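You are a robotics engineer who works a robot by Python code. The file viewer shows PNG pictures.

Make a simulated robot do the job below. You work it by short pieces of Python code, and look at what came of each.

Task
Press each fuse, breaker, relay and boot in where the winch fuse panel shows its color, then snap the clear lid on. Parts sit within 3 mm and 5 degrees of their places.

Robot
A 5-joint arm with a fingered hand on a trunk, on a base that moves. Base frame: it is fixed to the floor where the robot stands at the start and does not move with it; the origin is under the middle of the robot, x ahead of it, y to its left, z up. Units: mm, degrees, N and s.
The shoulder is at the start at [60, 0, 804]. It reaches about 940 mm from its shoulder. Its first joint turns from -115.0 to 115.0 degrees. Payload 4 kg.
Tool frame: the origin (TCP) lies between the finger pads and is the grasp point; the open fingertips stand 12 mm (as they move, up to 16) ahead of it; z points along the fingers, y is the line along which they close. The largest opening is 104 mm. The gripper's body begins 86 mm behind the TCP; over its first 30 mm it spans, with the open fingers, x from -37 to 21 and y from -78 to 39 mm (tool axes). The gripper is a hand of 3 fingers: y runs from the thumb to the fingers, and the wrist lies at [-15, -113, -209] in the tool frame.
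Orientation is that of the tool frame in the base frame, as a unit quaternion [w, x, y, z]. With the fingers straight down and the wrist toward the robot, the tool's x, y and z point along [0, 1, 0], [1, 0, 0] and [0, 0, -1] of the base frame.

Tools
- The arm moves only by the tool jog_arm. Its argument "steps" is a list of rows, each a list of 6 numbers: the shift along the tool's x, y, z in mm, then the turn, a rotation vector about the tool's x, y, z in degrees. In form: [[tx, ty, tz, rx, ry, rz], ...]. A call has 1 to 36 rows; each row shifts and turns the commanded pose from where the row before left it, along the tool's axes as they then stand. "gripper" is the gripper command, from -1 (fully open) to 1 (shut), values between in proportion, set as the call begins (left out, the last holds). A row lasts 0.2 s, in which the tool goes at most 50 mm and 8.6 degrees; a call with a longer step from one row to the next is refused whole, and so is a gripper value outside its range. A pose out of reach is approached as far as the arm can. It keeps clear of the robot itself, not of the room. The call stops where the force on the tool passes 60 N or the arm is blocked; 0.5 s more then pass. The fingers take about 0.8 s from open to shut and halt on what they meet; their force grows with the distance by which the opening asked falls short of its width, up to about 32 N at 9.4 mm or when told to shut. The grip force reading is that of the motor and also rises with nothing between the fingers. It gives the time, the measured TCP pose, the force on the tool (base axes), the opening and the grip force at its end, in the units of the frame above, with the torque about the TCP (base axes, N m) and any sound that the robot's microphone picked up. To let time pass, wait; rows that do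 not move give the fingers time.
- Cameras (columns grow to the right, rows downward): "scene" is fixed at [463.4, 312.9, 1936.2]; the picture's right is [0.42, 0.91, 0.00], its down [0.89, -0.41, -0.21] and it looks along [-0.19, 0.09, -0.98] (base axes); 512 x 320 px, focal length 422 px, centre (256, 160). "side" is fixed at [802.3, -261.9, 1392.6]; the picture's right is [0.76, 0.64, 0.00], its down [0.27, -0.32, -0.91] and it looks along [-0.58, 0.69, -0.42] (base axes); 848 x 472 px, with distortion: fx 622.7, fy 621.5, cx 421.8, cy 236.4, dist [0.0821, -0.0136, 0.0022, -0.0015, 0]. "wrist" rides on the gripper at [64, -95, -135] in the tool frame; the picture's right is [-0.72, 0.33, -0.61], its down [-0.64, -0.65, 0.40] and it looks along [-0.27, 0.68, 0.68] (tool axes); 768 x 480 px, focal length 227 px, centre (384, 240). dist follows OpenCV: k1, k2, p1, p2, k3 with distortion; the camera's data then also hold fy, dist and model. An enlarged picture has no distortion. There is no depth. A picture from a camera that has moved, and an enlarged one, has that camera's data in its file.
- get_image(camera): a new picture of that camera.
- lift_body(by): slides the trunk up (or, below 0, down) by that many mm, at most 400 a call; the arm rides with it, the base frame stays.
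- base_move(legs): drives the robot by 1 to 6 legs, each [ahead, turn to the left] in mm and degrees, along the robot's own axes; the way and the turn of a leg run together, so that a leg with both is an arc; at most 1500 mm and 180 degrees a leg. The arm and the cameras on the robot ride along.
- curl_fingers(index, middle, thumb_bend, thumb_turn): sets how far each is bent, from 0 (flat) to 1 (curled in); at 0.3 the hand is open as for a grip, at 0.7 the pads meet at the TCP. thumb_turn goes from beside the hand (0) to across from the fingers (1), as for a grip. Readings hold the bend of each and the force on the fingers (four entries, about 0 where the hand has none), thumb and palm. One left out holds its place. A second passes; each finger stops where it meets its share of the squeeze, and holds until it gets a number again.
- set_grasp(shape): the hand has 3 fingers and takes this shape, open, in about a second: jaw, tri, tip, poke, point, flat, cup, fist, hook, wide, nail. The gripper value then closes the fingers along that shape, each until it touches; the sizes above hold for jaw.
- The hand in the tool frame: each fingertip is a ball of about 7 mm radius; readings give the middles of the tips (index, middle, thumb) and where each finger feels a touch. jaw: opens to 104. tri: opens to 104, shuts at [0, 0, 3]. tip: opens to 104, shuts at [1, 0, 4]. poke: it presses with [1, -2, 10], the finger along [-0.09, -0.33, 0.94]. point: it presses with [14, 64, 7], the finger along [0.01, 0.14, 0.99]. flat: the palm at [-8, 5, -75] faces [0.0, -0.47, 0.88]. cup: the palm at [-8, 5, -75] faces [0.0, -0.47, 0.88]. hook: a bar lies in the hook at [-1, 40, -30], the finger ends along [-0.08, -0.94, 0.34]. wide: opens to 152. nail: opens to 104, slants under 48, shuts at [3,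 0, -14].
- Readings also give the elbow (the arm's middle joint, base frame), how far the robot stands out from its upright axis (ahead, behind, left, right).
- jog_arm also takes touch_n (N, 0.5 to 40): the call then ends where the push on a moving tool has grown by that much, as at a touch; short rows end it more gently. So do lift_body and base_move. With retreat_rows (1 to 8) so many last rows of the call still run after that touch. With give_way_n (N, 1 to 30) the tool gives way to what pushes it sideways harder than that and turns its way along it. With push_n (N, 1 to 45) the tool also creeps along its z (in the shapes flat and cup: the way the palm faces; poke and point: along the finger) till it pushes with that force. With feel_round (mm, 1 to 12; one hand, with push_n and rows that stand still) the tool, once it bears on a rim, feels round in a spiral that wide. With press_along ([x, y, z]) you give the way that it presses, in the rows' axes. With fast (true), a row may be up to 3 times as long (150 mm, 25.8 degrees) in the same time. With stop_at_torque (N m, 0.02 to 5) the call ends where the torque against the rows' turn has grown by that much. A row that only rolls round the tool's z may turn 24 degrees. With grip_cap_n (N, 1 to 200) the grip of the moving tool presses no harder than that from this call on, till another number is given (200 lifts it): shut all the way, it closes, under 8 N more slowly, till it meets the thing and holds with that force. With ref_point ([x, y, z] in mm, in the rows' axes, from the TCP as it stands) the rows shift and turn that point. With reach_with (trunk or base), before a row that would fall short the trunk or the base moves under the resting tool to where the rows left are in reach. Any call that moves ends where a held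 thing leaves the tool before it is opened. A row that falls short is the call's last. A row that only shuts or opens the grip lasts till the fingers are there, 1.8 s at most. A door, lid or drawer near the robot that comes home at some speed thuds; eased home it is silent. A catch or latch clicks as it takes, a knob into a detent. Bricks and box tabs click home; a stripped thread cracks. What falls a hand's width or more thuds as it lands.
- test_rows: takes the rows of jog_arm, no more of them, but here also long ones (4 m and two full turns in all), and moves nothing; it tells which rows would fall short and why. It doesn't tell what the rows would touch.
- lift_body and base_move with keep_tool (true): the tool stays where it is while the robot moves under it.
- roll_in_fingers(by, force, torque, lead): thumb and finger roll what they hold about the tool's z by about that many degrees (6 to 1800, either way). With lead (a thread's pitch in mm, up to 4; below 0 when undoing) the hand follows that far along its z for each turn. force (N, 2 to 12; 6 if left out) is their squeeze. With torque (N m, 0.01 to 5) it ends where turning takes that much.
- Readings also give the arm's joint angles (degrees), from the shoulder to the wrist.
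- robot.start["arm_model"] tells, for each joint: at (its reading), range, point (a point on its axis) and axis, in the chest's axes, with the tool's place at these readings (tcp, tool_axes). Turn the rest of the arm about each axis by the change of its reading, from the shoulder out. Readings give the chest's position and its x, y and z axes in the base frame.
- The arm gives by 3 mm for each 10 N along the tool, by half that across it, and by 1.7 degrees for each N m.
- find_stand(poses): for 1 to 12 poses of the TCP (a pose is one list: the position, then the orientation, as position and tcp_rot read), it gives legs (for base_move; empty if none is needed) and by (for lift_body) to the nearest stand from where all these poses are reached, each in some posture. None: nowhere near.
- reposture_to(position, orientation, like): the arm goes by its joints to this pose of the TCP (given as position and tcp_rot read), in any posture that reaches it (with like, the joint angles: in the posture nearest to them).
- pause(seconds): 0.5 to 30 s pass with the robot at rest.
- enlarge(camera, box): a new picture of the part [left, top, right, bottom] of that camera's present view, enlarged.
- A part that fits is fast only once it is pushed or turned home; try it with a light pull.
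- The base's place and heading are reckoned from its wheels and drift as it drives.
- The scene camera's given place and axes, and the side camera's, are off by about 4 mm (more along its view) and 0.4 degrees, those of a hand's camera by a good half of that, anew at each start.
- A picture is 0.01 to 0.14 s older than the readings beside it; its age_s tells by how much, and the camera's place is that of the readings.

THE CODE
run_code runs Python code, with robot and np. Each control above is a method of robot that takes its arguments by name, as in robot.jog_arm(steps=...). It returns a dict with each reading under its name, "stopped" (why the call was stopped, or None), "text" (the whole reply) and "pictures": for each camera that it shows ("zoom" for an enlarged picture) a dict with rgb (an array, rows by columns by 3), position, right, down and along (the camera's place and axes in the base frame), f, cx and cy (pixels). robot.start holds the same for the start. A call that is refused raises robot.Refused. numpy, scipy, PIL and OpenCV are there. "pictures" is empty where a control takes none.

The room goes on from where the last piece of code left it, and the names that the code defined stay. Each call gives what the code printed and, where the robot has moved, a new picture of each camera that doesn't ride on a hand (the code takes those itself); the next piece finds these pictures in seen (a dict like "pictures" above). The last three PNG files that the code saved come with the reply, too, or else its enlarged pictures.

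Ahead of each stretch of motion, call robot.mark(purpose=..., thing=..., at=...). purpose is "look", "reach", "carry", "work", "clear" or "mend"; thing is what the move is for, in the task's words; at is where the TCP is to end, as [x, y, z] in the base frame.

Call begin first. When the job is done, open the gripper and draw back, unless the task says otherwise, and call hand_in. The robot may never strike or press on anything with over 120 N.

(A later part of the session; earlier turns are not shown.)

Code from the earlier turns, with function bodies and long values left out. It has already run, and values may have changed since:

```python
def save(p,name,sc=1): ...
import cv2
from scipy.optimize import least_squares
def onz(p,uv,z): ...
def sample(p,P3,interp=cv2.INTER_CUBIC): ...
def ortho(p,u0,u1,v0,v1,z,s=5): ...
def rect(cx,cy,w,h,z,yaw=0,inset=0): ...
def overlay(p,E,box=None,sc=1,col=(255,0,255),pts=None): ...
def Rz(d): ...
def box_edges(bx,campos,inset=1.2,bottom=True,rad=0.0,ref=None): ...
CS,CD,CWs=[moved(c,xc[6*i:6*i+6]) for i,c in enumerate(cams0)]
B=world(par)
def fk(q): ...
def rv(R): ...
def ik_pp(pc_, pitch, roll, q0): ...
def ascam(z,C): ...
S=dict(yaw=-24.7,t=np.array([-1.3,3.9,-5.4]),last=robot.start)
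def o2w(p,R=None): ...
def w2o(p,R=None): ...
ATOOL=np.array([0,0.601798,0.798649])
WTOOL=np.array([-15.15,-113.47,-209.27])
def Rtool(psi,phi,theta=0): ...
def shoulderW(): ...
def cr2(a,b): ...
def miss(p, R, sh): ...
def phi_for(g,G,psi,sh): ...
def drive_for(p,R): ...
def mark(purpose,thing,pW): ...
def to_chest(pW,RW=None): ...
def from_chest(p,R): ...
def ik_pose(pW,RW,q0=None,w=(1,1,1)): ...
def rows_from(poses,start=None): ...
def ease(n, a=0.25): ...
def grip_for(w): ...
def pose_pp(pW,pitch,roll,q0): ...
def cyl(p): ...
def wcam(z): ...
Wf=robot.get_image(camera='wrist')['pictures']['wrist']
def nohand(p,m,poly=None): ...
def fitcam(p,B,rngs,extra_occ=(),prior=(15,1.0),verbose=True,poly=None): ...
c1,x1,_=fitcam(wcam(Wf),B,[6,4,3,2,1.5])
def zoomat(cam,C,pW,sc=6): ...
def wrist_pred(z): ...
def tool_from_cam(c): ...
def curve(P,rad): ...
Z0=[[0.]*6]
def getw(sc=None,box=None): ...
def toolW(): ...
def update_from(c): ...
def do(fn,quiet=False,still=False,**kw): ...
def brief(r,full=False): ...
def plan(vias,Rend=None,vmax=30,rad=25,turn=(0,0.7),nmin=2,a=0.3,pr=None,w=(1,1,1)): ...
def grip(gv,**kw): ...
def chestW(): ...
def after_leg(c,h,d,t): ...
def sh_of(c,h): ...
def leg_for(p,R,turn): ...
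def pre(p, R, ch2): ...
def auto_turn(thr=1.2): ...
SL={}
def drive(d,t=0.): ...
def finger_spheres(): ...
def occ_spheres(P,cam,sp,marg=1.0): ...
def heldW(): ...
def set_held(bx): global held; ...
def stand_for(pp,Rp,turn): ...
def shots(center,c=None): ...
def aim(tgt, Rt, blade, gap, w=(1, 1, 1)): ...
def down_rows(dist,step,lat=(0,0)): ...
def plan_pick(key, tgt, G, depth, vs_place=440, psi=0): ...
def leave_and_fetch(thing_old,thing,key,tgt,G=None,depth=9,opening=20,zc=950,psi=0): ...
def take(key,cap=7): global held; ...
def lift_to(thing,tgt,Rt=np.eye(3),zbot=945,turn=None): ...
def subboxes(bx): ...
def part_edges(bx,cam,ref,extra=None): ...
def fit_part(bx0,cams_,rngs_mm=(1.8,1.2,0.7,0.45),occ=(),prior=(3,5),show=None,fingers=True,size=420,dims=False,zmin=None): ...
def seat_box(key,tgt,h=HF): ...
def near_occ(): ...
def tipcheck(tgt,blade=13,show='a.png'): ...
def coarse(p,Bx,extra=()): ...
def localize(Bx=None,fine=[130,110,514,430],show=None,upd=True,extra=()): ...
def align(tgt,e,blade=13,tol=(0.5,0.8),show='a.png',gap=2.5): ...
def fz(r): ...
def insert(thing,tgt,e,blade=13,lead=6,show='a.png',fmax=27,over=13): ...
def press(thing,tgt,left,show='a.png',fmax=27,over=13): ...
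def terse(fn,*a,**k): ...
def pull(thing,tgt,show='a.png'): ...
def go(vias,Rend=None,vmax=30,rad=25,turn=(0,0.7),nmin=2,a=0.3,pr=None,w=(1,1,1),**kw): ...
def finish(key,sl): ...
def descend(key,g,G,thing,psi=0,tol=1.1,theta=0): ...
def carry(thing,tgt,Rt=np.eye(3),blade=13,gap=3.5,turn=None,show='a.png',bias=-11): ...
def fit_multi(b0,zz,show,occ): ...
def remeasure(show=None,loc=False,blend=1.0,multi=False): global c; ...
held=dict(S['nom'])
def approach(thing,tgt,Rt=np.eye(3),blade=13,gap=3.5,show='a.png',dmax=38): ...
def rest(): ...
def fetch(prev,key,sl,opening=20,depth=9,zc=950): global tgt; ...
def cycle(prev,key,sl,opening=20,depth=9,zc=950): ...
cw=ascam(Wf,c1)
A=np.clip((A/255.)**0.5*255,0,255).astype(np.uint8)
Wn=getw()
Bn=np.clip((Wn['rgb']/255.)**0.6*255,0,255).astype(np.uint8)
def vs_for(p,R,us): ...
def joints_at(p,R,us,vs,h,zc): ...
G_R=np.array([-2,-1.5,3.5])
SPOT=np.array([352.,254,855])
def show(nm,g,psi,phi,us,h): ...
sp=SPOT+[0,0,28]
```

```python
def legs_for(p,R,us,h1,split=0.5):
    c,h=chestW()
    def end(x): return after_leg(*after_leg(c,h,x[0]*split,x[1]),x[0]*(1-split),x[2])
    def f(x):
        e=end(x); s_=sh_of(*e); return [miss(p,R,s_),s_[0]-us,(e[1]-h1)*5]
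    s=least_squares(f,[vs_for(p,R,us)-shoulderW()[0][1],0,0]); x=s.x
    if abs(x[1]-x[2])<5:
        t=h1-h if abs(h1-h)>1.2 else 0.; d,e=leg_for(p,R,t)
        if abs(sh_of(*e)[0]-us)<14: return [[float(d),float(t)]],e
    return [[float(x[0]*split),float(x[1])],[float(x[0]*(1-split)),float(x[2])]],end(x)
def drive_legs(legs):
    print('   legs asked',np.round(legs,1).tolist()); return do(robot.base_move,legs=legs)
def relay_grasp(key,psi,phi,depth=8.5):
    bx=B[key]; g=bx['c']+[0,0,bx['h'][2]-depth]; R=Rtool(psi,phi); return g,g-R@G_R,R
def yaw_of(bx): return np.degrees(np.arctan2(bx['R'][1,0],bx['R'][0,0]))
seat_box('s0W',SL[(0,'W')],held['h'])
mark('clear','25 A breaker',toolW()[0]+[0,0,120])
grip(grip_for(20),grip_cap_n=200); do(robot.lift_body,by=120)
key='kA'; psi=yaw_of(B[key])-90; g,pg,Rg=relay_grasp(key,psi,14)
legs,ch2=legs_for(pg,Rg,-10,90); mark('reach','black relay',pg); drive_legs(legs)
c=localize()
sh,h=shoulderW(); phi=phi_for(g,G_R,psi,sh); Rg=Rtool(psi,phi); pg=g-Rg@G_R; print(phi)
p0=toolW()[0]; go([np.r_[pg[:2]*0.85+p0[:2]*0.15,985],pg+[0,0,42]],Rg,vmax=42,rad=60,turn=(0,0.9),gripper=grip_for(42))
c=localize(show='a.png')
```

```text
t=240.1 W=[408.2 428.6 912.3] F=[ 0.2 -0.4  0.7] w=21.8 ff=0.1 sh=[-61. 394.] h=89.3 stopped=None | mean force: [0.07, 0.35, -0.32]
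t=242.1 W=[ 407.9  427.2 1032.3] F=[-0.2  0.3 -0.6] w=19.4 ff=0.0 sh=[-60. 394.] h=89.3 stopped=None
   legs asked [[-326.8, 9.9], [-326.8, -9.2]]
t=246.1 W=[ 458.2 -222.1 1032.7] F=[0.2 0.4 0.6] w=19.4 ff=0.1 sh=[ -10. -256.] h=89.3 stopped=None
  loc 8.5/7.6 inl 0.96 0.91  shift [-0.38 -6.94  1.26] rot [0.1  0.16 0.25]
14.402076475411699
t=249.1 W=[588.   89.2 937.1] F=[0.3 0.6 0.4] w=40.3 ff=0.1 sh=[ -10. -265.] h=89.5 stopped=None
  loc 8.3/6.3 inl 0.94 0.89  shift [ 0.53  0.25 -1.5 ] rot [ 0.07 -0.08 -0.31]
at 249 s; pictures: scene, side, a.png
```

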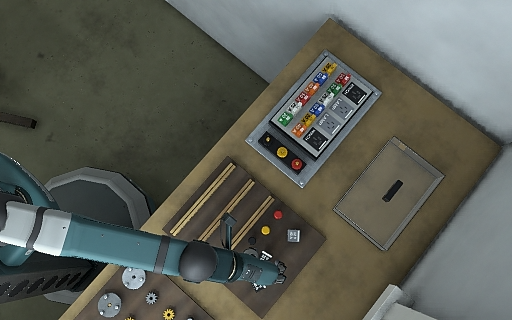

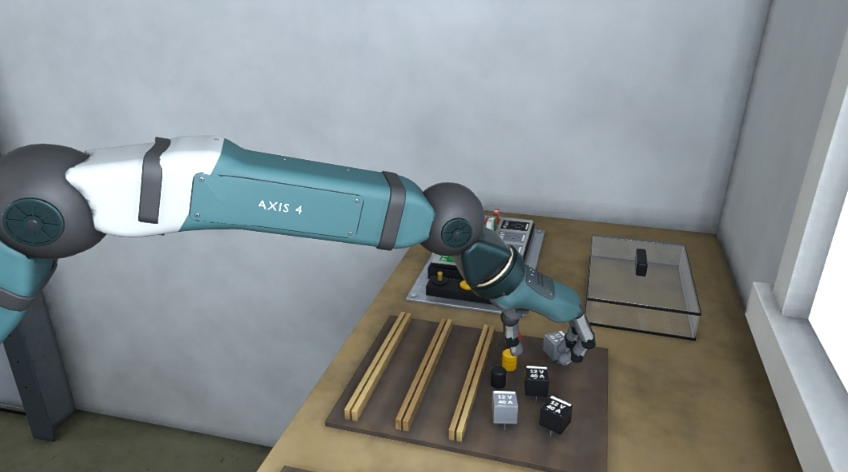

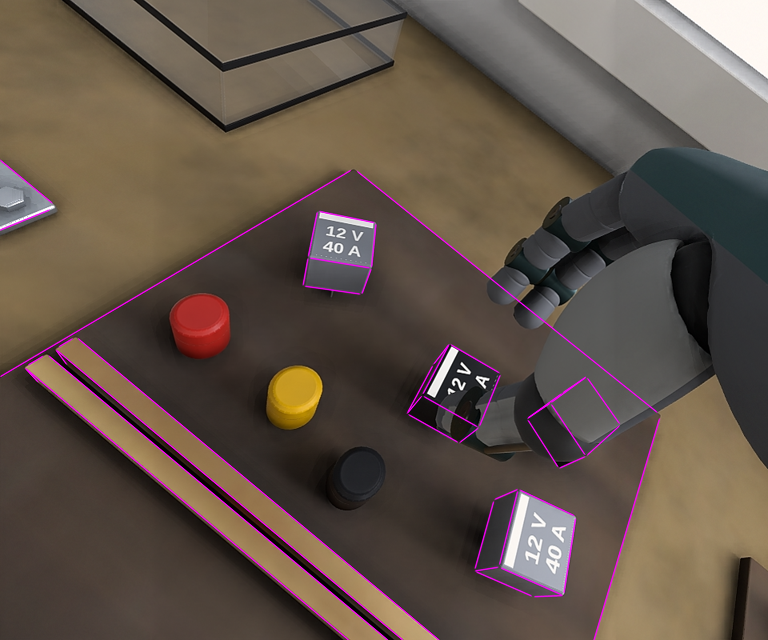

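```python
def descend_r(key,psi,thing,depth=8.5):
    bx=B[key]; g=bx['c']+[0,0,bx['h'][2]-depth]
    return descend(key,g,G_R,thing,psi=psi,tol=1.2)
def lift_r(thing,pp,Rp,ch2,zbot=945):
    hp,hR=pre(np.r_[pp[:2],zbot+(toolW()[0][2]-(heldW()['c'][2]-held['h'][2]))],Rp,ch2); p0,R0=toolW(); mark('carry',thing,pp)
    far=np.linalg.norm(hp[:2]-p0[:2])
    go([np.r_[p0[:2],hp[2]-(10 if far<80 else 4)],hp],None,vmax=24 if far<80 else 36,rad=20 if far<80 else 30)
def spot_pose(psi_rel,spot=None):
    spot=SPOT if spot is None else spot
    Rp=Rz(psi_rel)@held['R'].T; return spot+[0,0,12+held['h'][2]]-Rp@held['c'],Rp
descend_r(key,psi,'black relay'); take(key,cap=7.9); print(S['last']['fingertips'],S['last']['finger forces'])
zd=zoomat('side',CD,heldW()['c']); save(overlay(zd,box_edges(heldW(),CD['position'])),'b.png')
pp,Rp=spot_pose(40); legs,ch2=legs_for(pp,Rp,5,77,0.62); print(legs,sh_of(*ch2))
lift_r('black relay',pp,Rp,ch2)
bx=remeasure('a.png',loc=True)
```

```text
loc 8.3/6.0 inl 0.96 0.91  shift [-0.52  0.61  0.77] rot [-0.14  0.22  0.15]
  phi 14.3 at grasp, off [ 0.41 -0.69 -0.77]
t=251.7 W=[586.3  90.3 896.2] F=[-0.3 -0.7 -0.1] w=26.1 ff=7.5 sh=[ -11. -262.] h=89.5 stopped=None | mean force: [0.04, -0.05, 0.2]
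[[6.2, 20.8, 3.6], [-10.9, 19.9, 4.5], [-0.1, -18.9, 1.9]] [4.6, 2.3, 0.0, 0.1, 6.9, 0.0]
[[437.226653636492, 5.233681776217394], [267.9776264223661, -17.69824896443811]] [  5.         439.48176342 917.35311481]
Traceback (most recent call last):
  File "code55", line 15, in <module>
    lift_r('black relay',pp,Rp,ch2)
    ~~~~~~^^^^^^^^^^^^^^^^^^^^^^^^^
  File "code55", line 8, in lift_r
    go([np.r_[p0[:2],hp[2]-(10 if far<80 else 4)],hp],None,vmax=24 if far<80 else 36,rad=20 if far<80 else 30)
    ~~^^^^^^^^^^^^^^^^^^^^^^^^^^^^^^^^^^^^^^^^^^^^^^^^^^^^^^^^^^^^^^^^^^^^^^^^^^^^^^^^^^^^^^^^^^^^^^^^^^^^^^^^
  File "code42", line 3, in go
    rows=plan(vias,Rend,vmax,rad,turn,nmin,a,pr,w); r=do(robot.jog_arm,steps=rows,**kw)
  File "code21", line 29, in plan
    assert e<0.5 and -17.9<q[1] and 2<q[2]<147 and abs(q[0])<111.5,('reach',q,e)
           ^^^^^^^^^^^^^^^^^^^^^^^^^^^^^^^^^^^^^^^^^^^^^^^^^^^^^^^
AssertionError: ('reach', array([103.21827589, -18.22552191, 128.18229958,  30.98924568,
        22.82924208]), np.float64(6.185700840433128e-10))
at 252 s; pictures: scene, side, b.png
```

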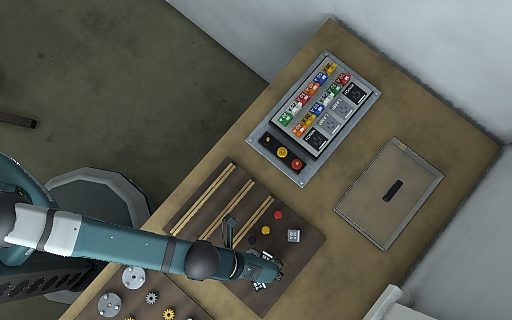

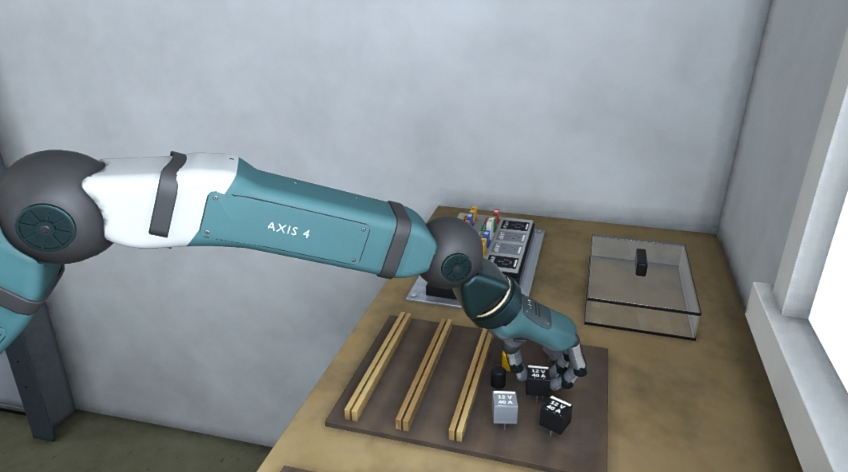

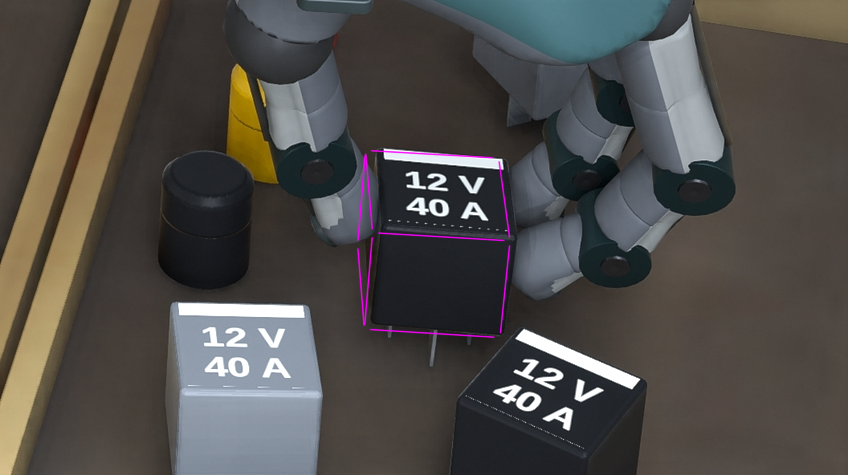

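```python
G_R=np.array([-2,0.2,3.5]); SPOT=np.array([358.,254,855])
held['c']=held['c']+[0,2,0]; bx=remeasure('a.png',loc=True)
pp,Rp=spot_pose(41); legs,ch2=legs_for(pp,Rp,-12,77,0.62); print(legs,sh_of(*ch2), joints_at(pp,Rp,-12,sh_of(*ch2)[1],77,917),joints_at(pp+[0,0,62],Rp,-12,sh_of(*ch2)[1],77,917))
```

```text
loc 9.1/6.5 inl 0.97 0.91  shift [-0.03  0.11  0.02] rot [-0.02 -0.01 -0.  ]
  part d [-0.5  -0.16  0.62 -0.76  1.25 -0.96] n [293, 193] inl 0.91
  held c [-3.74  0.41  7.36] W c [586.97  88.71 888.13] W rot [ 0.52  1.58 99.12]
[[436.1365650776428, 8.005192436310582], [267.3095076282327, -20.46814933107097]] [-12.         437.17405153 917.37549859] (array([106.9, -11.7, 136.8,  14.4,  22.9]), np.float64(0.0)) (array([106.9, -16.5, 130. ,  26. ,  22.9]), np.float64(0.0))
at 252 s; pictures: a.png
```

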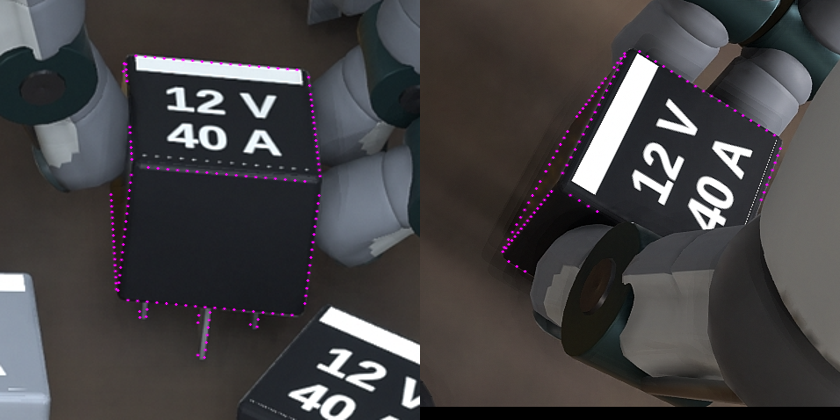

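```python
lift_r('black relay',pp,Rp,ch2,zbot=938)
drive_legs(legs)
bx=remeasure('a.png',loc=True)
```

```text
t=256.6 W=[ 389.8 -359.8  956.6] F=[0.2 0.2 0.2] w=25.1 ff=7.4 sh=[ -12. -262.] h=89.5 stopped=None
   legs asked [[436.1, 8.0], [267.3, -20.5]]
t=260.9 W=[362.3 249.4 958.6] F=[-0.5 -0.1  0. ] w=24.2 ff=8.2 sh=[ -6. 438.] h=76.3 stopped=None
  loc 7.8/6.4 inl 0.89 0.87  shift [-1.17  3.57 -1.56] rot [-0.05 -0.13 -0.13]
  part d [-0.46  0.72 -0.23  1.25  1.13 -1.32] n [229, 187] inl 0.77
  held c [-3.68 -0.43  7.62] W c [359.5  252.21 948.73] W rot [ 2.59  1.7  39.04]
at 261 s; pictures: scene, side, a.png
```

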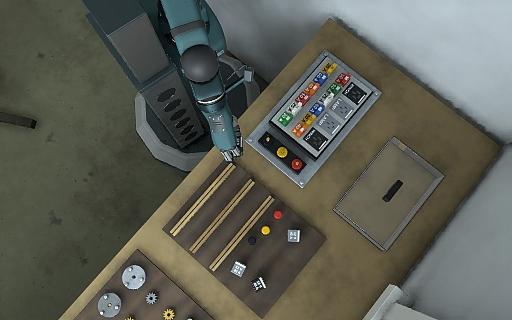

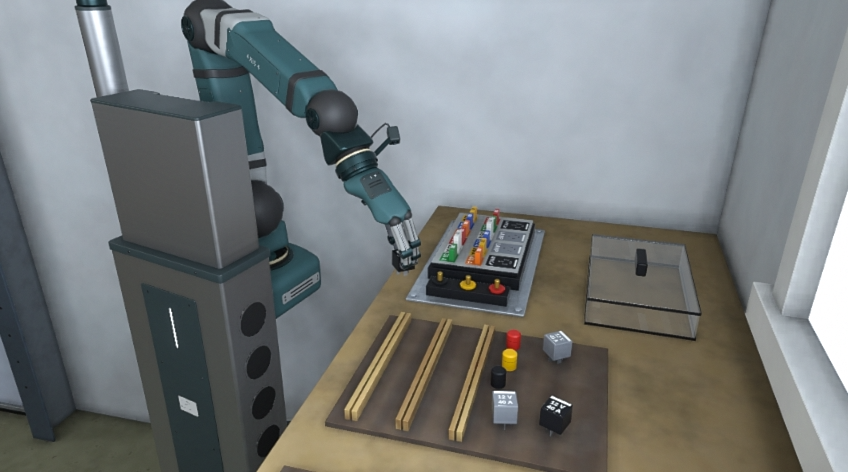

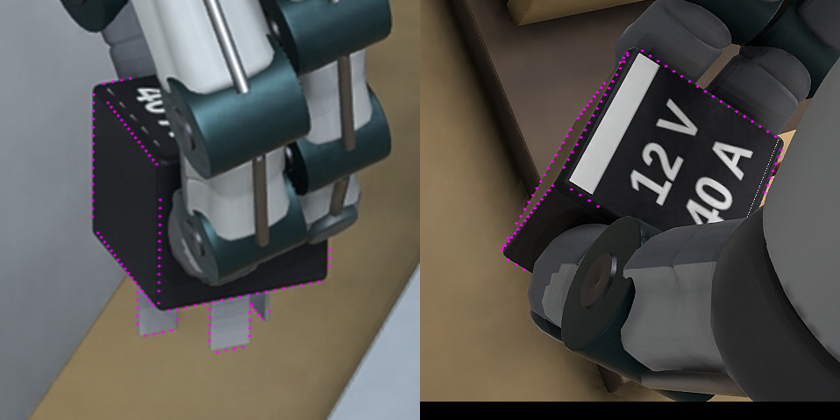

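```python
def setdown(thing,spot=None):
    spot=SPOT if spot is None else spot
    p,R=aim(spot,Rz(yaw_of(heldW())),12,3.0,w=(3,3,0.05)); mark('carry',thing,p-[0,0,3])
    go([p+[0,0,0.55*(toolW()[0][2]-p[2])],p],R,vmax=22,rad=12,turn=(0,0.55),quiet=True)
    bx=remeasure('a.png',loc=True); gap=bx['c'][2]-bx['h'][2]-12-spot[2]; tilt=np.degrees(np.arccos(bx['R'][2,2])); print('  TIP gap %.1f tilt %.1f'%(gap,tilt))
    assert tilt<5
    r=do(robot.jog_arm,steps=down_rows(gap+1.2,1.5),touch_n=2)
    bx=remeasure('a.png',loc=True); gap=bx['c'][2]-bx['h'][2]-12-spot[2]; tilt=np.degrees(np.arccos(bx['R'][2,2])); print('  TIP gap %.1f tilt %.1f'%(gap,tilt),r['wrist_force'])
    return bx
bx=setdown('black relay')
```

```text
aim rot left [ 0.  -0.   0.5]
  loc 8.2/6.2 inl 0.92 0.85  shift [-1.2  -0.22  0.17] rot [-0.   -0.02 -0.04]
  part d [-0.06 -0.33  0.03  0.39 -0.65 -0.6 ] n [234, 183] inl 0.77
  held c [-3.93 -0.23  7.53] W c [356.74 253.46 882.71] W rot [ 0.14 -0.77 38.92]
  TIP gap 3.2 tilt 0.8
t=263.7 W=[358.5 255.7 887.5] F=[ 0.4 -0.4  1.6] w=24.1 ff=7.9 sh=[ -7. 441.] h=76.1 stopped=None
  loc 8.1/6.6 inl 0.92 0.85  shift [ 0.1  -0.68  0.03] rot [-0.25  0.11  0.09]
  part d [-0.03  0.08  0.2   0.14 -0.04 -0.07] n [232, 177] inl 0.77
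  held c [-3.84 -0.3   7.34] W c [357.31 253.74 879.44] W rot [ 0.26 -0.92 38.89]
  TIP gap -0.1 tilt 0.9 [0.5, -0.2, 1.6]
at 264 s; pictures: scene, side, a.png
```

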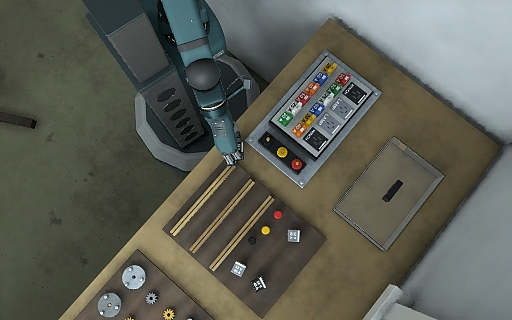

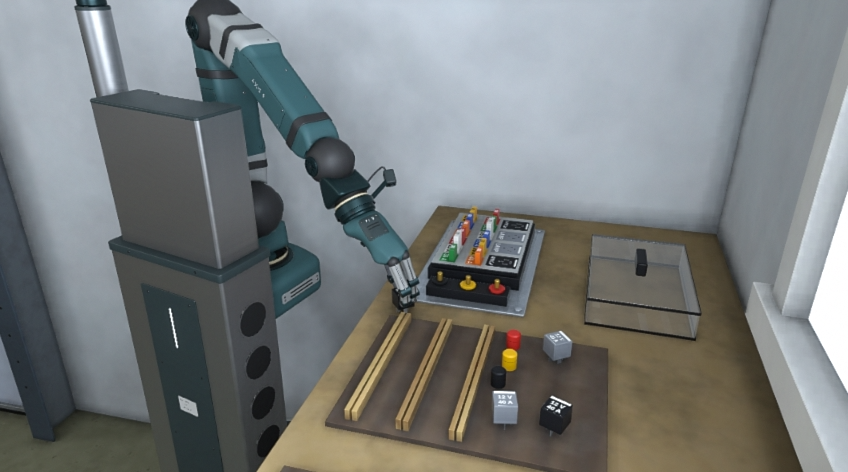

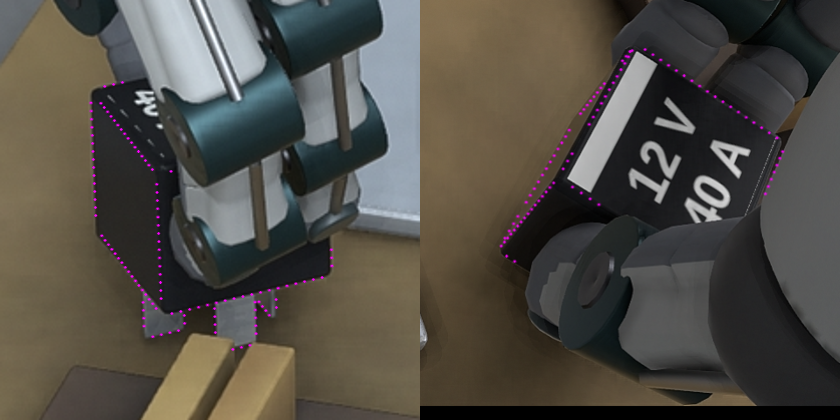

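```python
def phi_needed(tgt,us=-10,vs=442): return max(0.,phi_for(tgt+[0,0,16.5],G_R,0,np.array([us,vs,0])))
def refit_standing(key,z0,show='b.png'):
    b0=B[key]; zz=[zoomat('side',CD,b0['c']),zoomat('scene',CS,b0['c'])]
    occ=[b_ for k,b_ in B.items() if k!=key and k not in('tray','plate') and np.linalg.norm(b_['c']-b0['c'])<150]
    bx,inl=fit_part(b0,zz,fingers=False,show=show,occ=occ); tilt=np.degrees(np.arccos(bx['R'][2,2]))
    print('  seat',bx['c'].round(2),'yaw %.1f tilt %.1f inl %.2f'%(yaw_of(bx),tilt,inl)); assert inl>0.65 and tilt<3
    B[key]=dict(c=np.r_[bx['c'][:2],z0+12+b0['h'][2]],R=Rz(yaw_of(bx)),h=b0['h'])
def hover_r(key,psi,thing,opening=42,zpass=962):
    g=B[key]['c']+[0,0,B[key]['h'][2]-8.5]; sh,h=shoulderW(); phi=phi_for(g,G_R,psi,sh); Rg=Rtool(psi,phi); pg=g-Rg@G_R; p0=toolW()[0]
    mark('reach',thing,pg); vias=[]
    if np.linalg.norm(p0[:2]-pg[:2])>150:
        a0,a1=[np.arctan2(*(x[:2]-sh[:2])[::-1]) for x in(p0,pg)]; r0,r1=[np.linalg.norm(x[:2]-sh[:2]) for x in(p0,pg)]
        for t in(0.3,0.6,0.9):
            a_=a0+(a1-a0)*t; rr=r0+(r1-r0)*t; vias.append(np.r_[sh[:2]+rr*np.array([np.cos(a_),np.sin(a_)]),p0[2]+(zpass-p0[2])*t/0.9])
    go(vias+[np.r_[pg[:2],pg[2]+46]],Rg,vmax=44,rad=80,turn=(0,0.9),gripper=grip_for(opening),quiet=True); localize()
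def regrip(key,thing,tgt):
    bx=heldW(); B[key]=dict(c=bx['c'],R=Rz(yaw_of(bx)),h=bx['h']); p0=toolW()[0]
    mark('clear',thing,np.r_[p0[:2],948])
    r=do(robot.jog_arm,steps=Z0+Z0+plan([np.r_[p0[:2],948]],None,vmax=22),gripper=grip_for(40),grip_cap_n=200); S['tool']=S['goal']
    psi=yaw_of(B[key]); g,pg,Rg=relay_grasp(key,psi,phi_needed(tgt))
    legs,ch2=legs_for(pg,Rg,-12,90,0.4); mark('reach',thing,pg); drive_legs(legs); localize(); refit_standing(key,855)
RS=dict(Kfar=np.array([499.5,560.4,891]),G2=np.array([499.5,506.4,891]),G1=np.array([499.5,452.4,891]),Knear=np.array([499.5,398.4,891]))
tgt=RS['Kfar']; regrip(key,'black relay',tgt)
```

```text
t=266.0 W=[358.2 255.  947.2] F=[-0.2  0.4 -0.4] w=41.0 ff=0.1 sh=[ -8. 439.] h=76.2 stopped=None
   legs asked [[-263.1, 21.1], [-394.6, -7.3]]
t=270.4 W=[ 381.  -302.2  947.7] F=[ 0.1 -0.4 -1. ] w=41.0 ff=0.0 sh=[ -18. -205.] h=89.1 stopped=None
  loc 9.1/8.6 inl 0.97 1.00  shift [0.04 1.41 0.13] rot [-0.05 -0.11 -0.02]
  part d [-0.27  0.4  -0.77 -0.09 -0.09  2.63] n [342, 303] inl 0.65
  seat [357.04 254.14 878.66] yaw 41.5 tilt 0.1 inl 0.65
at 270 s; pictures: scene, side, b.png
```

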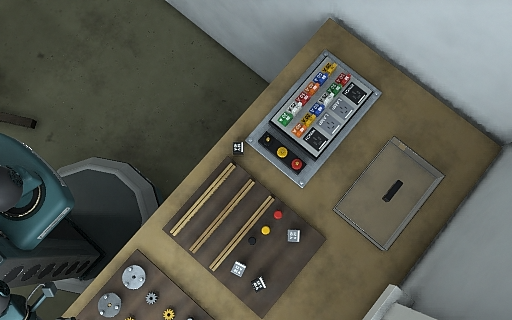

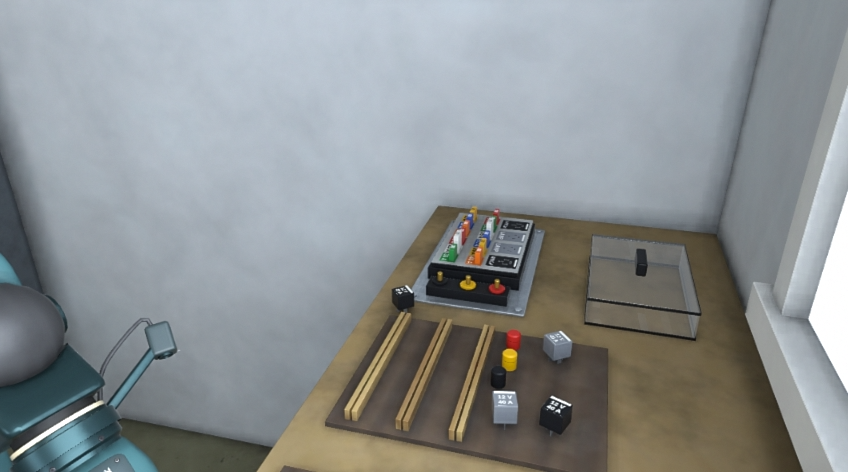

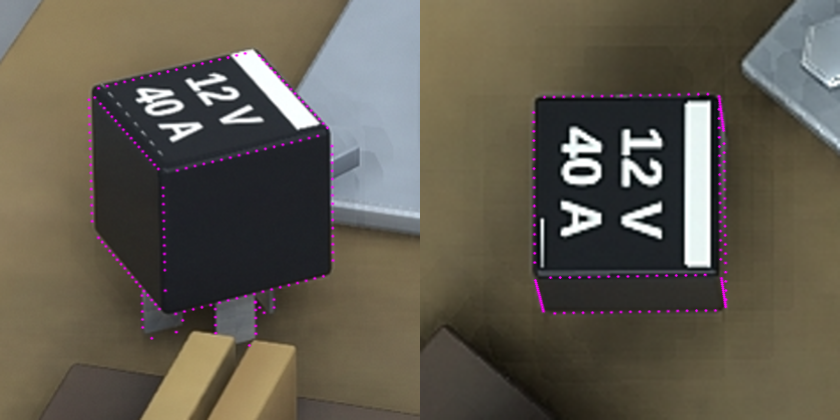

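```python
B[key]['R']=Rz(40.5); psi=40.5
hover_r(key,psi,'black relay'); descend_r(key,psi,'black relay'); take(key,cap=7.9)
bx=remeasure('a.png',loc=True)
def plan_put(tgt,us=-12):
    Rp=held['R'].T; pp=tgt+[0,0,held['h'][2]]-Rp@held['c']; legs,ch2=legs_for(pp,Rp,us,90); print('  stand',sh_of(*ch2).round(0),np.round(legs,1).tolist()); return pp,Rp,legs,ch2
pp,Rp,legs,ch2=plan_put(tgt)
```

```text
loc 7.5/6.3 inl 0.88 0.88  shift [ 0.19 -5.55  0.44] rot [0.03 0.02 0.04]
  loc 7.6/6.6 inl 0.87 0.86  shift [-0.76 -0.21  0.6 ] rot [-0.12  0.02  0.15]
  phi 6.6 at grasp, off [ 0.71 -0.33 -0.6 ]
t=277.4 W=[355.1 255.  887.8] F=[-0.4  0.7 -0.8] w=24.5 ff=7.4 sh=[ -17. -210.] h=89.3 stopped=None | mean force: [0.16, 0.1, 0.2]
  loc 7.9/6.8 inl 0.87 0.86  shift [ 0.05 -0.03  0.04] rot [-0.01  0.    0.  ]
  part d [-1.1  -1.31 -0.42  1.05  0.82  0.04] n [287, 170] inl 0.80
  held c [-3.18 -0.76  8.44] W c [355.99 252.79 879.13] W rot [ 1.29  0.42 40.54]
  stand [ -9. 480. 918.] [[690.3, 0.0]]
at 277 s; pictures: scene, side, a.png
```

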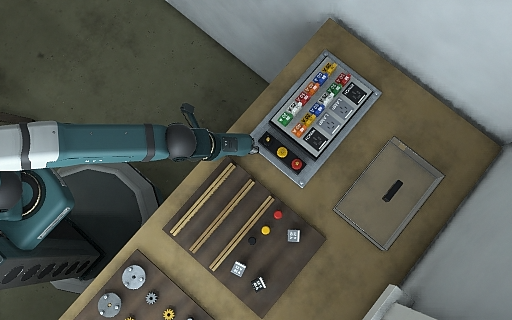

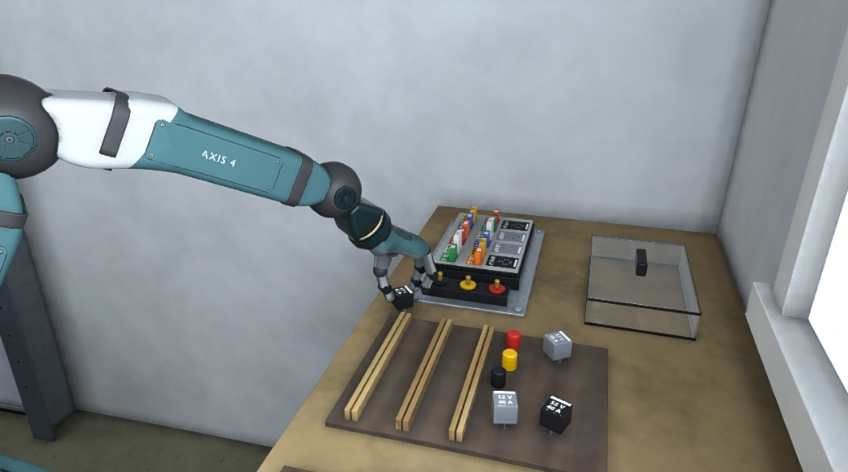

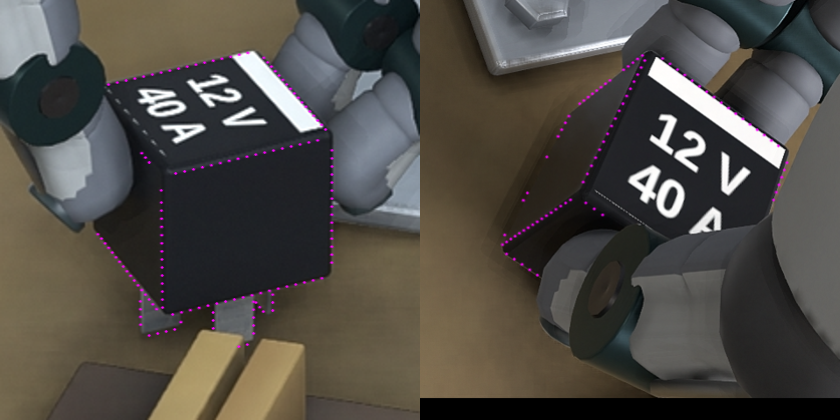

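```python
def plan_put(tgt,us=-12,vmax=463):
    Rp=held['R'].T; pp=tgt+[0,0,held['h'][2]]-Rp@held['c']; legs,ch2=legs_for(pp,Rp,us,90); ex=sh_of(*ch2)[1]-vmax
    if ex>0: legs[-1][0]-=ex; ch2=(ch2[0]-[0,ex,0],ch2[1])
    print('  stand',sh_of(*ch2).round(0),np.round(legs,1).tolist()); return pp,Rp,legs,ch2
def put_relay(thing,tgt):
    pp,Rp,legs,ch2=plan_put(tgt); lift_r(thing,pp,Rp,ch2,zbot=940)
    remeasure('a.png',loc=True,blend=0.6); pp,Rp,legs,ch2=plan_put(tgt)
    drive_legs(legs); remeasure('a.png',loc=True,blend=0.7)
    return approach(thing,tgt,blade=12,gap=3.5,dmax=30)
e=terse(put_relay,'black relay',tgt); print(rv(heldW()['R']).round(1),shoulderW())
```

```text
stand [ -9. 463. 918.] [[673.4, 0.0]]
  stand [ -9. 463. 918.] [[672.3, 0.0]]
   legs asked [[672.3, 0.0]]
  stand cut by 15.5
  stand off by 14
  aim rot left [2.12 0.04 0.16]
  TIP off [ 0.56 -1.72  2.48]
[-0.7  0.2 -1.6] (array([ -6.76722905, 457.1325118 , 916.37921011]), np.float64(89.17748615386911))
at 287 s; pictures: scene, side, a.png
```

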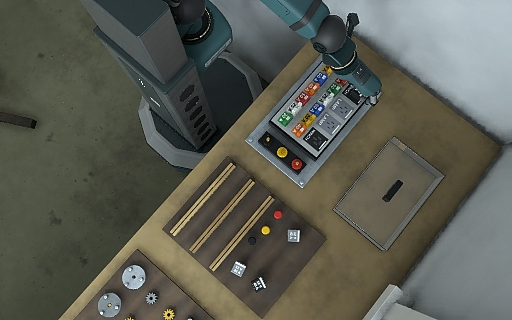

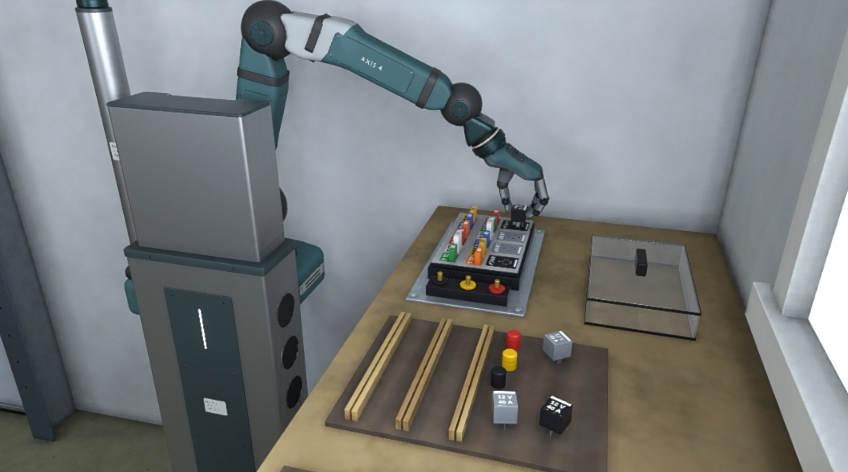

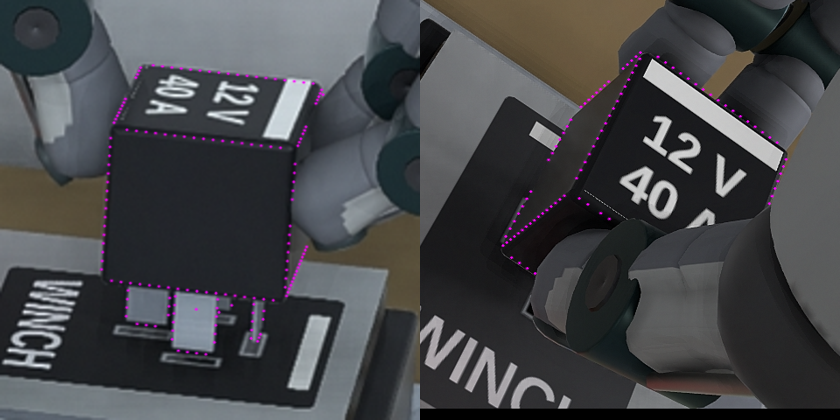

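```python
def lead_in(thing,tgt,e,blade=12,lead=6,show='a.png'):
    mark('work',thing,toolW()[0]-[0,0,e[2]+blade])
    r=do(robot.jog_arm,steps=down_rows(e[2]+lead,3,lat=-0.7*e[:2]),touch_n=4,quiet=True)
    bx=remeasure(show,loc=True); left=bx['c'][2]-bx['h'][2]-tgt[2]; print('  LEFT %.1f'%left,'F',r['wrist_force'],'seat',(bx['c']-tgt)[:2].round(1),rv(bx['R']).round(1)); return left
e=terse(align,tgt,e,blade=12,tol=(0.6,0.6),gap=2.2)
assert abs(e[0])<0.8 and abs(e[1])<0.8
left=terse(lead_in,'black relay',tgt,e)
```

```text
TIP off [-0.64 -0.35  3.29]
  TIP off [-0.05  0.4   1.73]
t=290.3 W=[501.4 561.9 918. ] F=[-0.  -0.8  2.1] w=23.1 ff=7.8 sh=[ -6. 457.] h=89.1 stopped=stopped in row 3: the force on the tool changed by as much as was asked; the 
  LEFT 8.0 F [0.3, -0.7, 2.1] seat [0.5 0.3] [-0.9  1.1 -0.3]
at 290 s; pictures: scene, side, a.png
```

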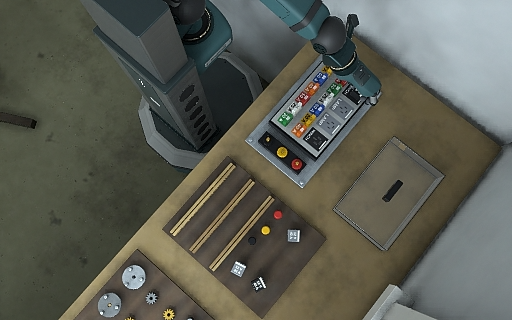

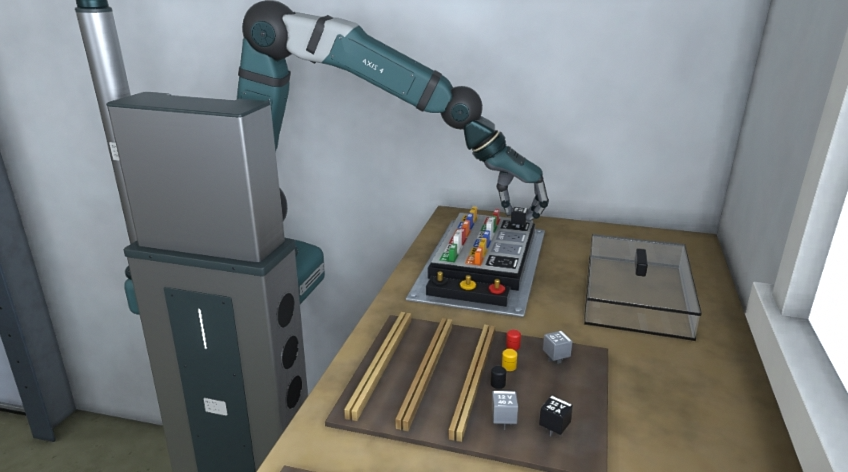

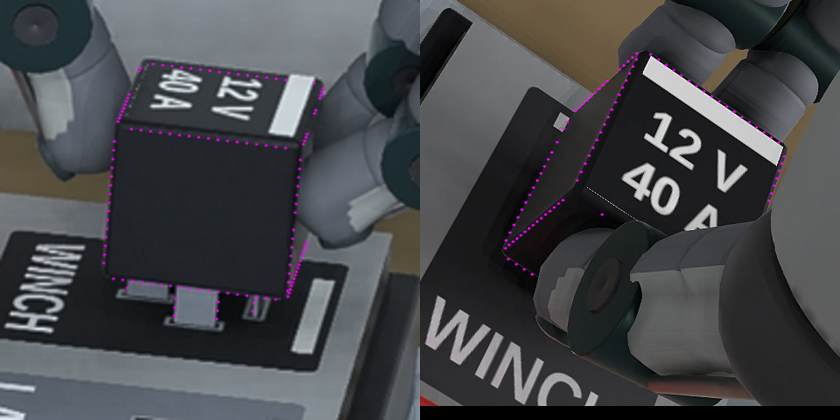

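```python
def press_r(thing,tgt,left,over=17,fmax=36,lat=(0,0),first=True):
    r=do(robot.jog_arm,steps=(Z0 if first else [])+down_rows(left+over,3,lat=lat),touch_n=fmax,grip_cap_n=200); snap='heard' in r['text']
    if first: held['c']=held['c']+[0,0,-1.5]
    bx=remeasure('a.png',loc=True); left=bx['c'][2]-bx['h'][2]-tgt[2]; print('  LEFT %.1f'%left,'snap',snap,'seat',(bx['c']-tgt)[:2].round(1),rv(bx['R']).round(1)); return left,snap
left,snap=press_r('black relay',tgt,left+0.7)
```

```text
t=292.7 W=[499.9 564.8 909.9] F=[-2.6 -1.4 28.3] w=20.3 ff=31.9 sh=[ -9. 457.] h=89.1 stopped=None | heard: snap
  loc 8.1/4.6 inl 0.86 0.76  shift [ 1.09 -0.61 -0.41] rot [ 0.06 -0.16 -0.06]
  part d [-0.24 -0.88  1.43  0.79 -0.06 -0.44] n [247, 146] inl 0.75
  part d [-0.   -0.    0.    0.   -0.05 -0.01] n [247, 150] inl 0.76
  held c [-3.95 -1.41  5.31] W c [499.67 560.96 903.67] W rot [ 1.58  0.03 -1.23]
  LEFT 0.2 snap True seat [0.2 0.6] [ 1.6  0.  -1.2]
at 293 s; pictures: scene, side, a.png
```

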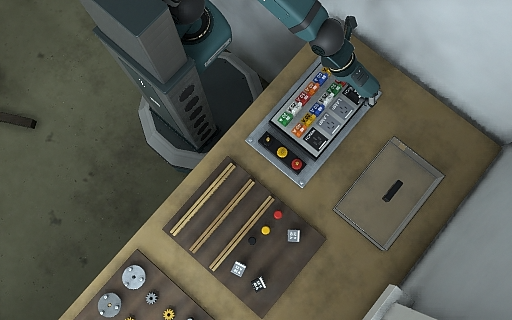

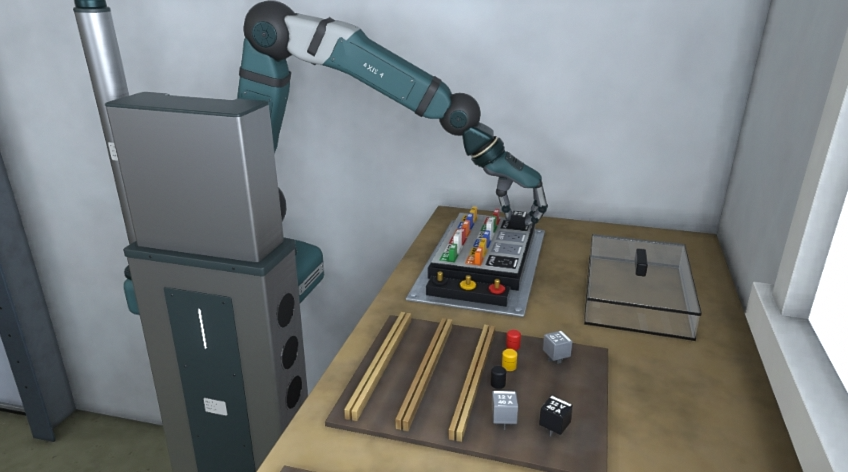

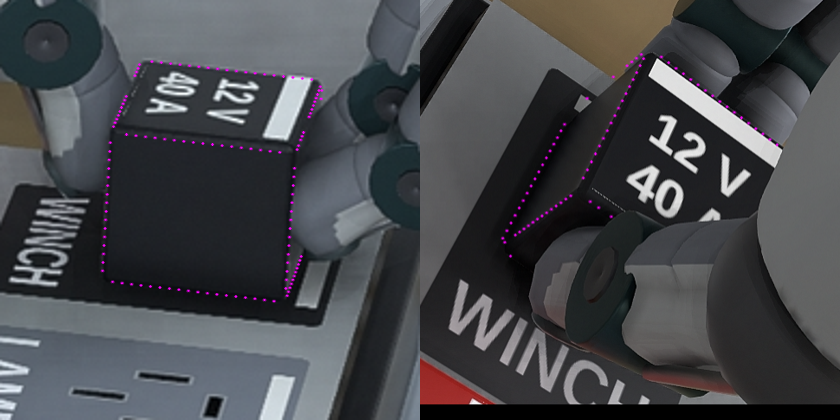

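```python
def pull_r(tgt,k=0.55,c0=3.3):
    F=fz(S['last']); r=do(robot.jog_arm,steps=down_rows(-(F*k+c0),-5),quiet=True)
    held['c']=held['c']+[0,0,1]; bx=remeasure('a.png',loc=True); left=bx['c'][2]-bx['h'][2]-tgt[2]; print('  PULL %.1f N, left %.1f'%(fz(r),left),'seat',(bx['c']-tgt)[:2].round(1),rv(bx['R']).round(1))
    assert left<1.0
def leave_r(thing_old,name_old,tgt_old,key,thing,psi,phi,us=-12,opening=36,zc=958):
    seat_box(name_old,tgt_old,held['h'])
    g,pg,Rg=relay_grasp(key,psi,phi); legs,ch2=legs_for(pg,Rg,us,90); p0,R0=toolW()
    hp,hR=pre(np.r_[pg[:2],zc],Rg,ch2); prepos=hp[1]<520
    if not prepos: hp=np.r_[p0[:2],zc]
    mark('clear',thing_old,hp)
    rows=Z0+(plan([np.r_[p0[:2],zc-4],hp],hR,vmax=36,rad=18,turn=(0.3,1)) if prepos else plan([hp],None,vmax=22))
    do(robot.jog_arm,steps=rows,gripper=grip_for(opening),grip_cap_n=200,quiet=True); S['tool']=S['goal']
    mark('reach',thing,pg); drive_legs(legs); return prepos
terse(pull_r,tgt)
key='kB'; psi=yaw_of(B[key])-90
pp_=leave_r('black relay','rKfar',tgt,key,'black relay',psi,12); print(pp_)
c=localize(); refit_standing(key,863); print(toolW()[0],S['last']['gripper_width'])
```

```text
PULL -6.7 N, left 0.6 seat [0.3 0.2] [-0.   0.  -1.4]
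   legs asked [[-382.8, 0.0]]
t=300.1 W=[614.2  36.4 961.3] F=[ 0.6  0.9 -0.2] w=36.2 ff=0.0 sh=[-12.  79.] h=89.0 stopped=None
True
  loc 8.6/5.9 inl 0.85 0.72  shift [ 0.95 -2.03 -0.35] rot [ 0.01 -0.05  0.04]
  part d [ 0.21 -0.71  0.7  -3.82  2.08  1.98] n [314, 205] inl 0.68
  seat [614.2   31.44 888.18] yaw 70.4 tilt 4.3 inl 0.68
Traceback (most recent call last):
  File "code64", line 18, in <module>
    c=localize(); refit_standing(key,863); print(toolW()[0],S['last']['gripper_width'])
                  ~~~~~~~~~~~~~~^^^^^^^^^
  File "code59", line 7, in refit_standing
    print('  seat',bx['c'].round(2),'yaw %.1f tilt %.1f inl %.2f'%(yaw_of(bx),tilt,inl)); assert inl>0.65 and tilt<3
                                                                                                 ^^^^^^^^^^^^^^^^^^^
AssertionError
at 300 s; pictures: scene, side, a.png, b.png
```

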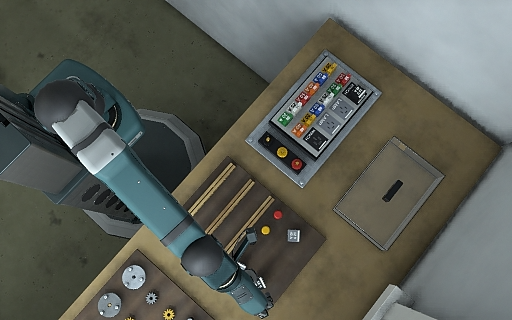

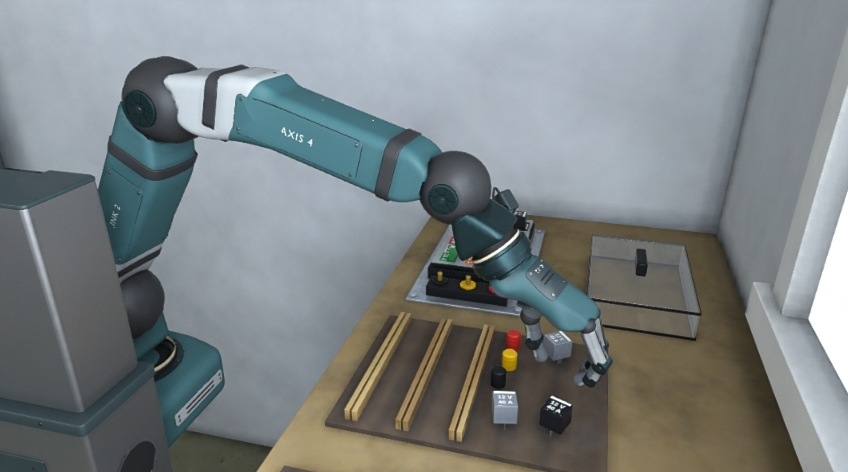

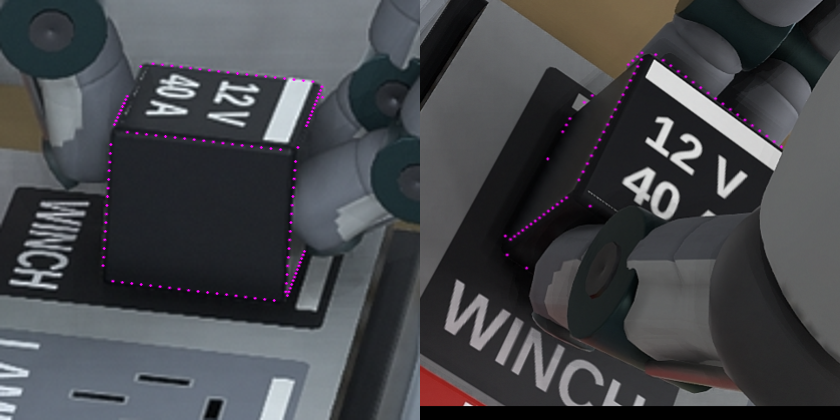

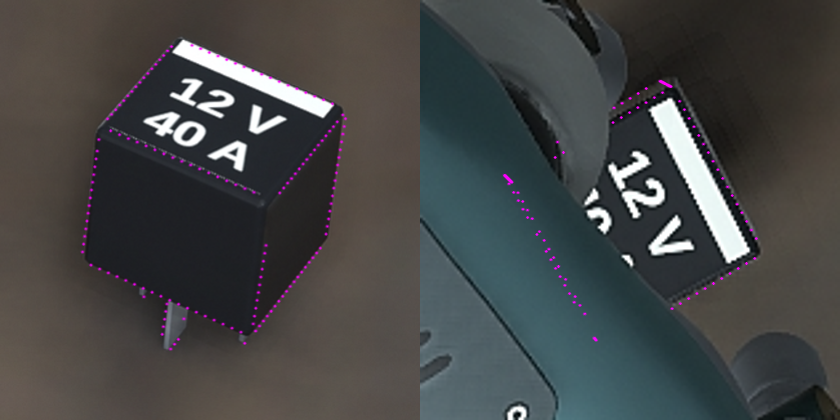

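```python
_pe=part_edges
def part_edges2(bx,cam,ref,extra=None):
    E=_pe(bx,cam,ref)
    if bx['h'][0]>13 and bx['h'][0]<15:
        E=E+[(bx['c']+bx['R']@a_,bx['c']+bx['R']@b_) for a_,b_ in rect(STR[0],0,STR[1],STR[2],bx['h'][2]+0.1,inset=0.6)]*2
    return E
part_edges=part_edges2
STR=[10.6,3.9,25.2]
A=[ortho(CS,B[k]['c'][0]-22,B[k]['c'][0]+22,B[k]['c'][1]-22,B[k]['c'][1]+22,900,8) for k in('gA','gB','kB')]
for k in('gA','gB','kB'):
    bx,inl=fit_part(B[k],[CD,CS],fingers=False,prior=(3,1.0),rngs_mm=(0.9,0.7,0.5,0.4),show=None); print(k,bx['c'].round(2),round(yaw_of(bx),1),np.degrees(np.arccos(bx['R'][2,2])).round(1))
    B[k]=dict(c=np.r_[bx['c'][:2],887.5],R=Rz(yaw_of(bx)),h=B[k]['h'])
ims=[]
for k in('gA','gB','kB'):
    bx=B[k]; s_=9; t=(np.arange(40*s_)+.5)/s_-20; X,Y=np.meshgrid(t,-t); P=bx['c']+np.stack([X,Y,np.full_like(X,12.5)],-1)@bx['R'].T; im=sample(CS,P).copy()
    for x0,y0,x1,y1 in[(-14,-14,14,14),(STR[0]-STR[1]/2,-STR[2]/2,STR[0]+STR[1]/2,STR[2]/2)]: cv2.rectangle(im,(int((x0+20)*s_),int((y0+20)*s_)),(int((x1+20)*s_),int((y1+20)*s_)),(255,0,255),1)
    ims.append(im)
save(np.hstack(ims),'a.png')
```

```text
part d [0.59 0.24 0.22 0.55 0.93 0.64] n [410, 421] inl 0.81
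gA [605.4  174.85 887.71] 37.0 1.1
  part d [-0.06  0.28  0.53 -0.18  0.03 -0.07] n [408, 418] inl 0.85
gB [554.31  29.08 888.01] 103.6 0.2
  part d [0.31 0.49 0.34 0.7  0.02 0.46] n [376, 441] inl 0.76
kB [614.31  32.65 887.83] 68.8 0.7
at 300 s; pictures: a.png
```

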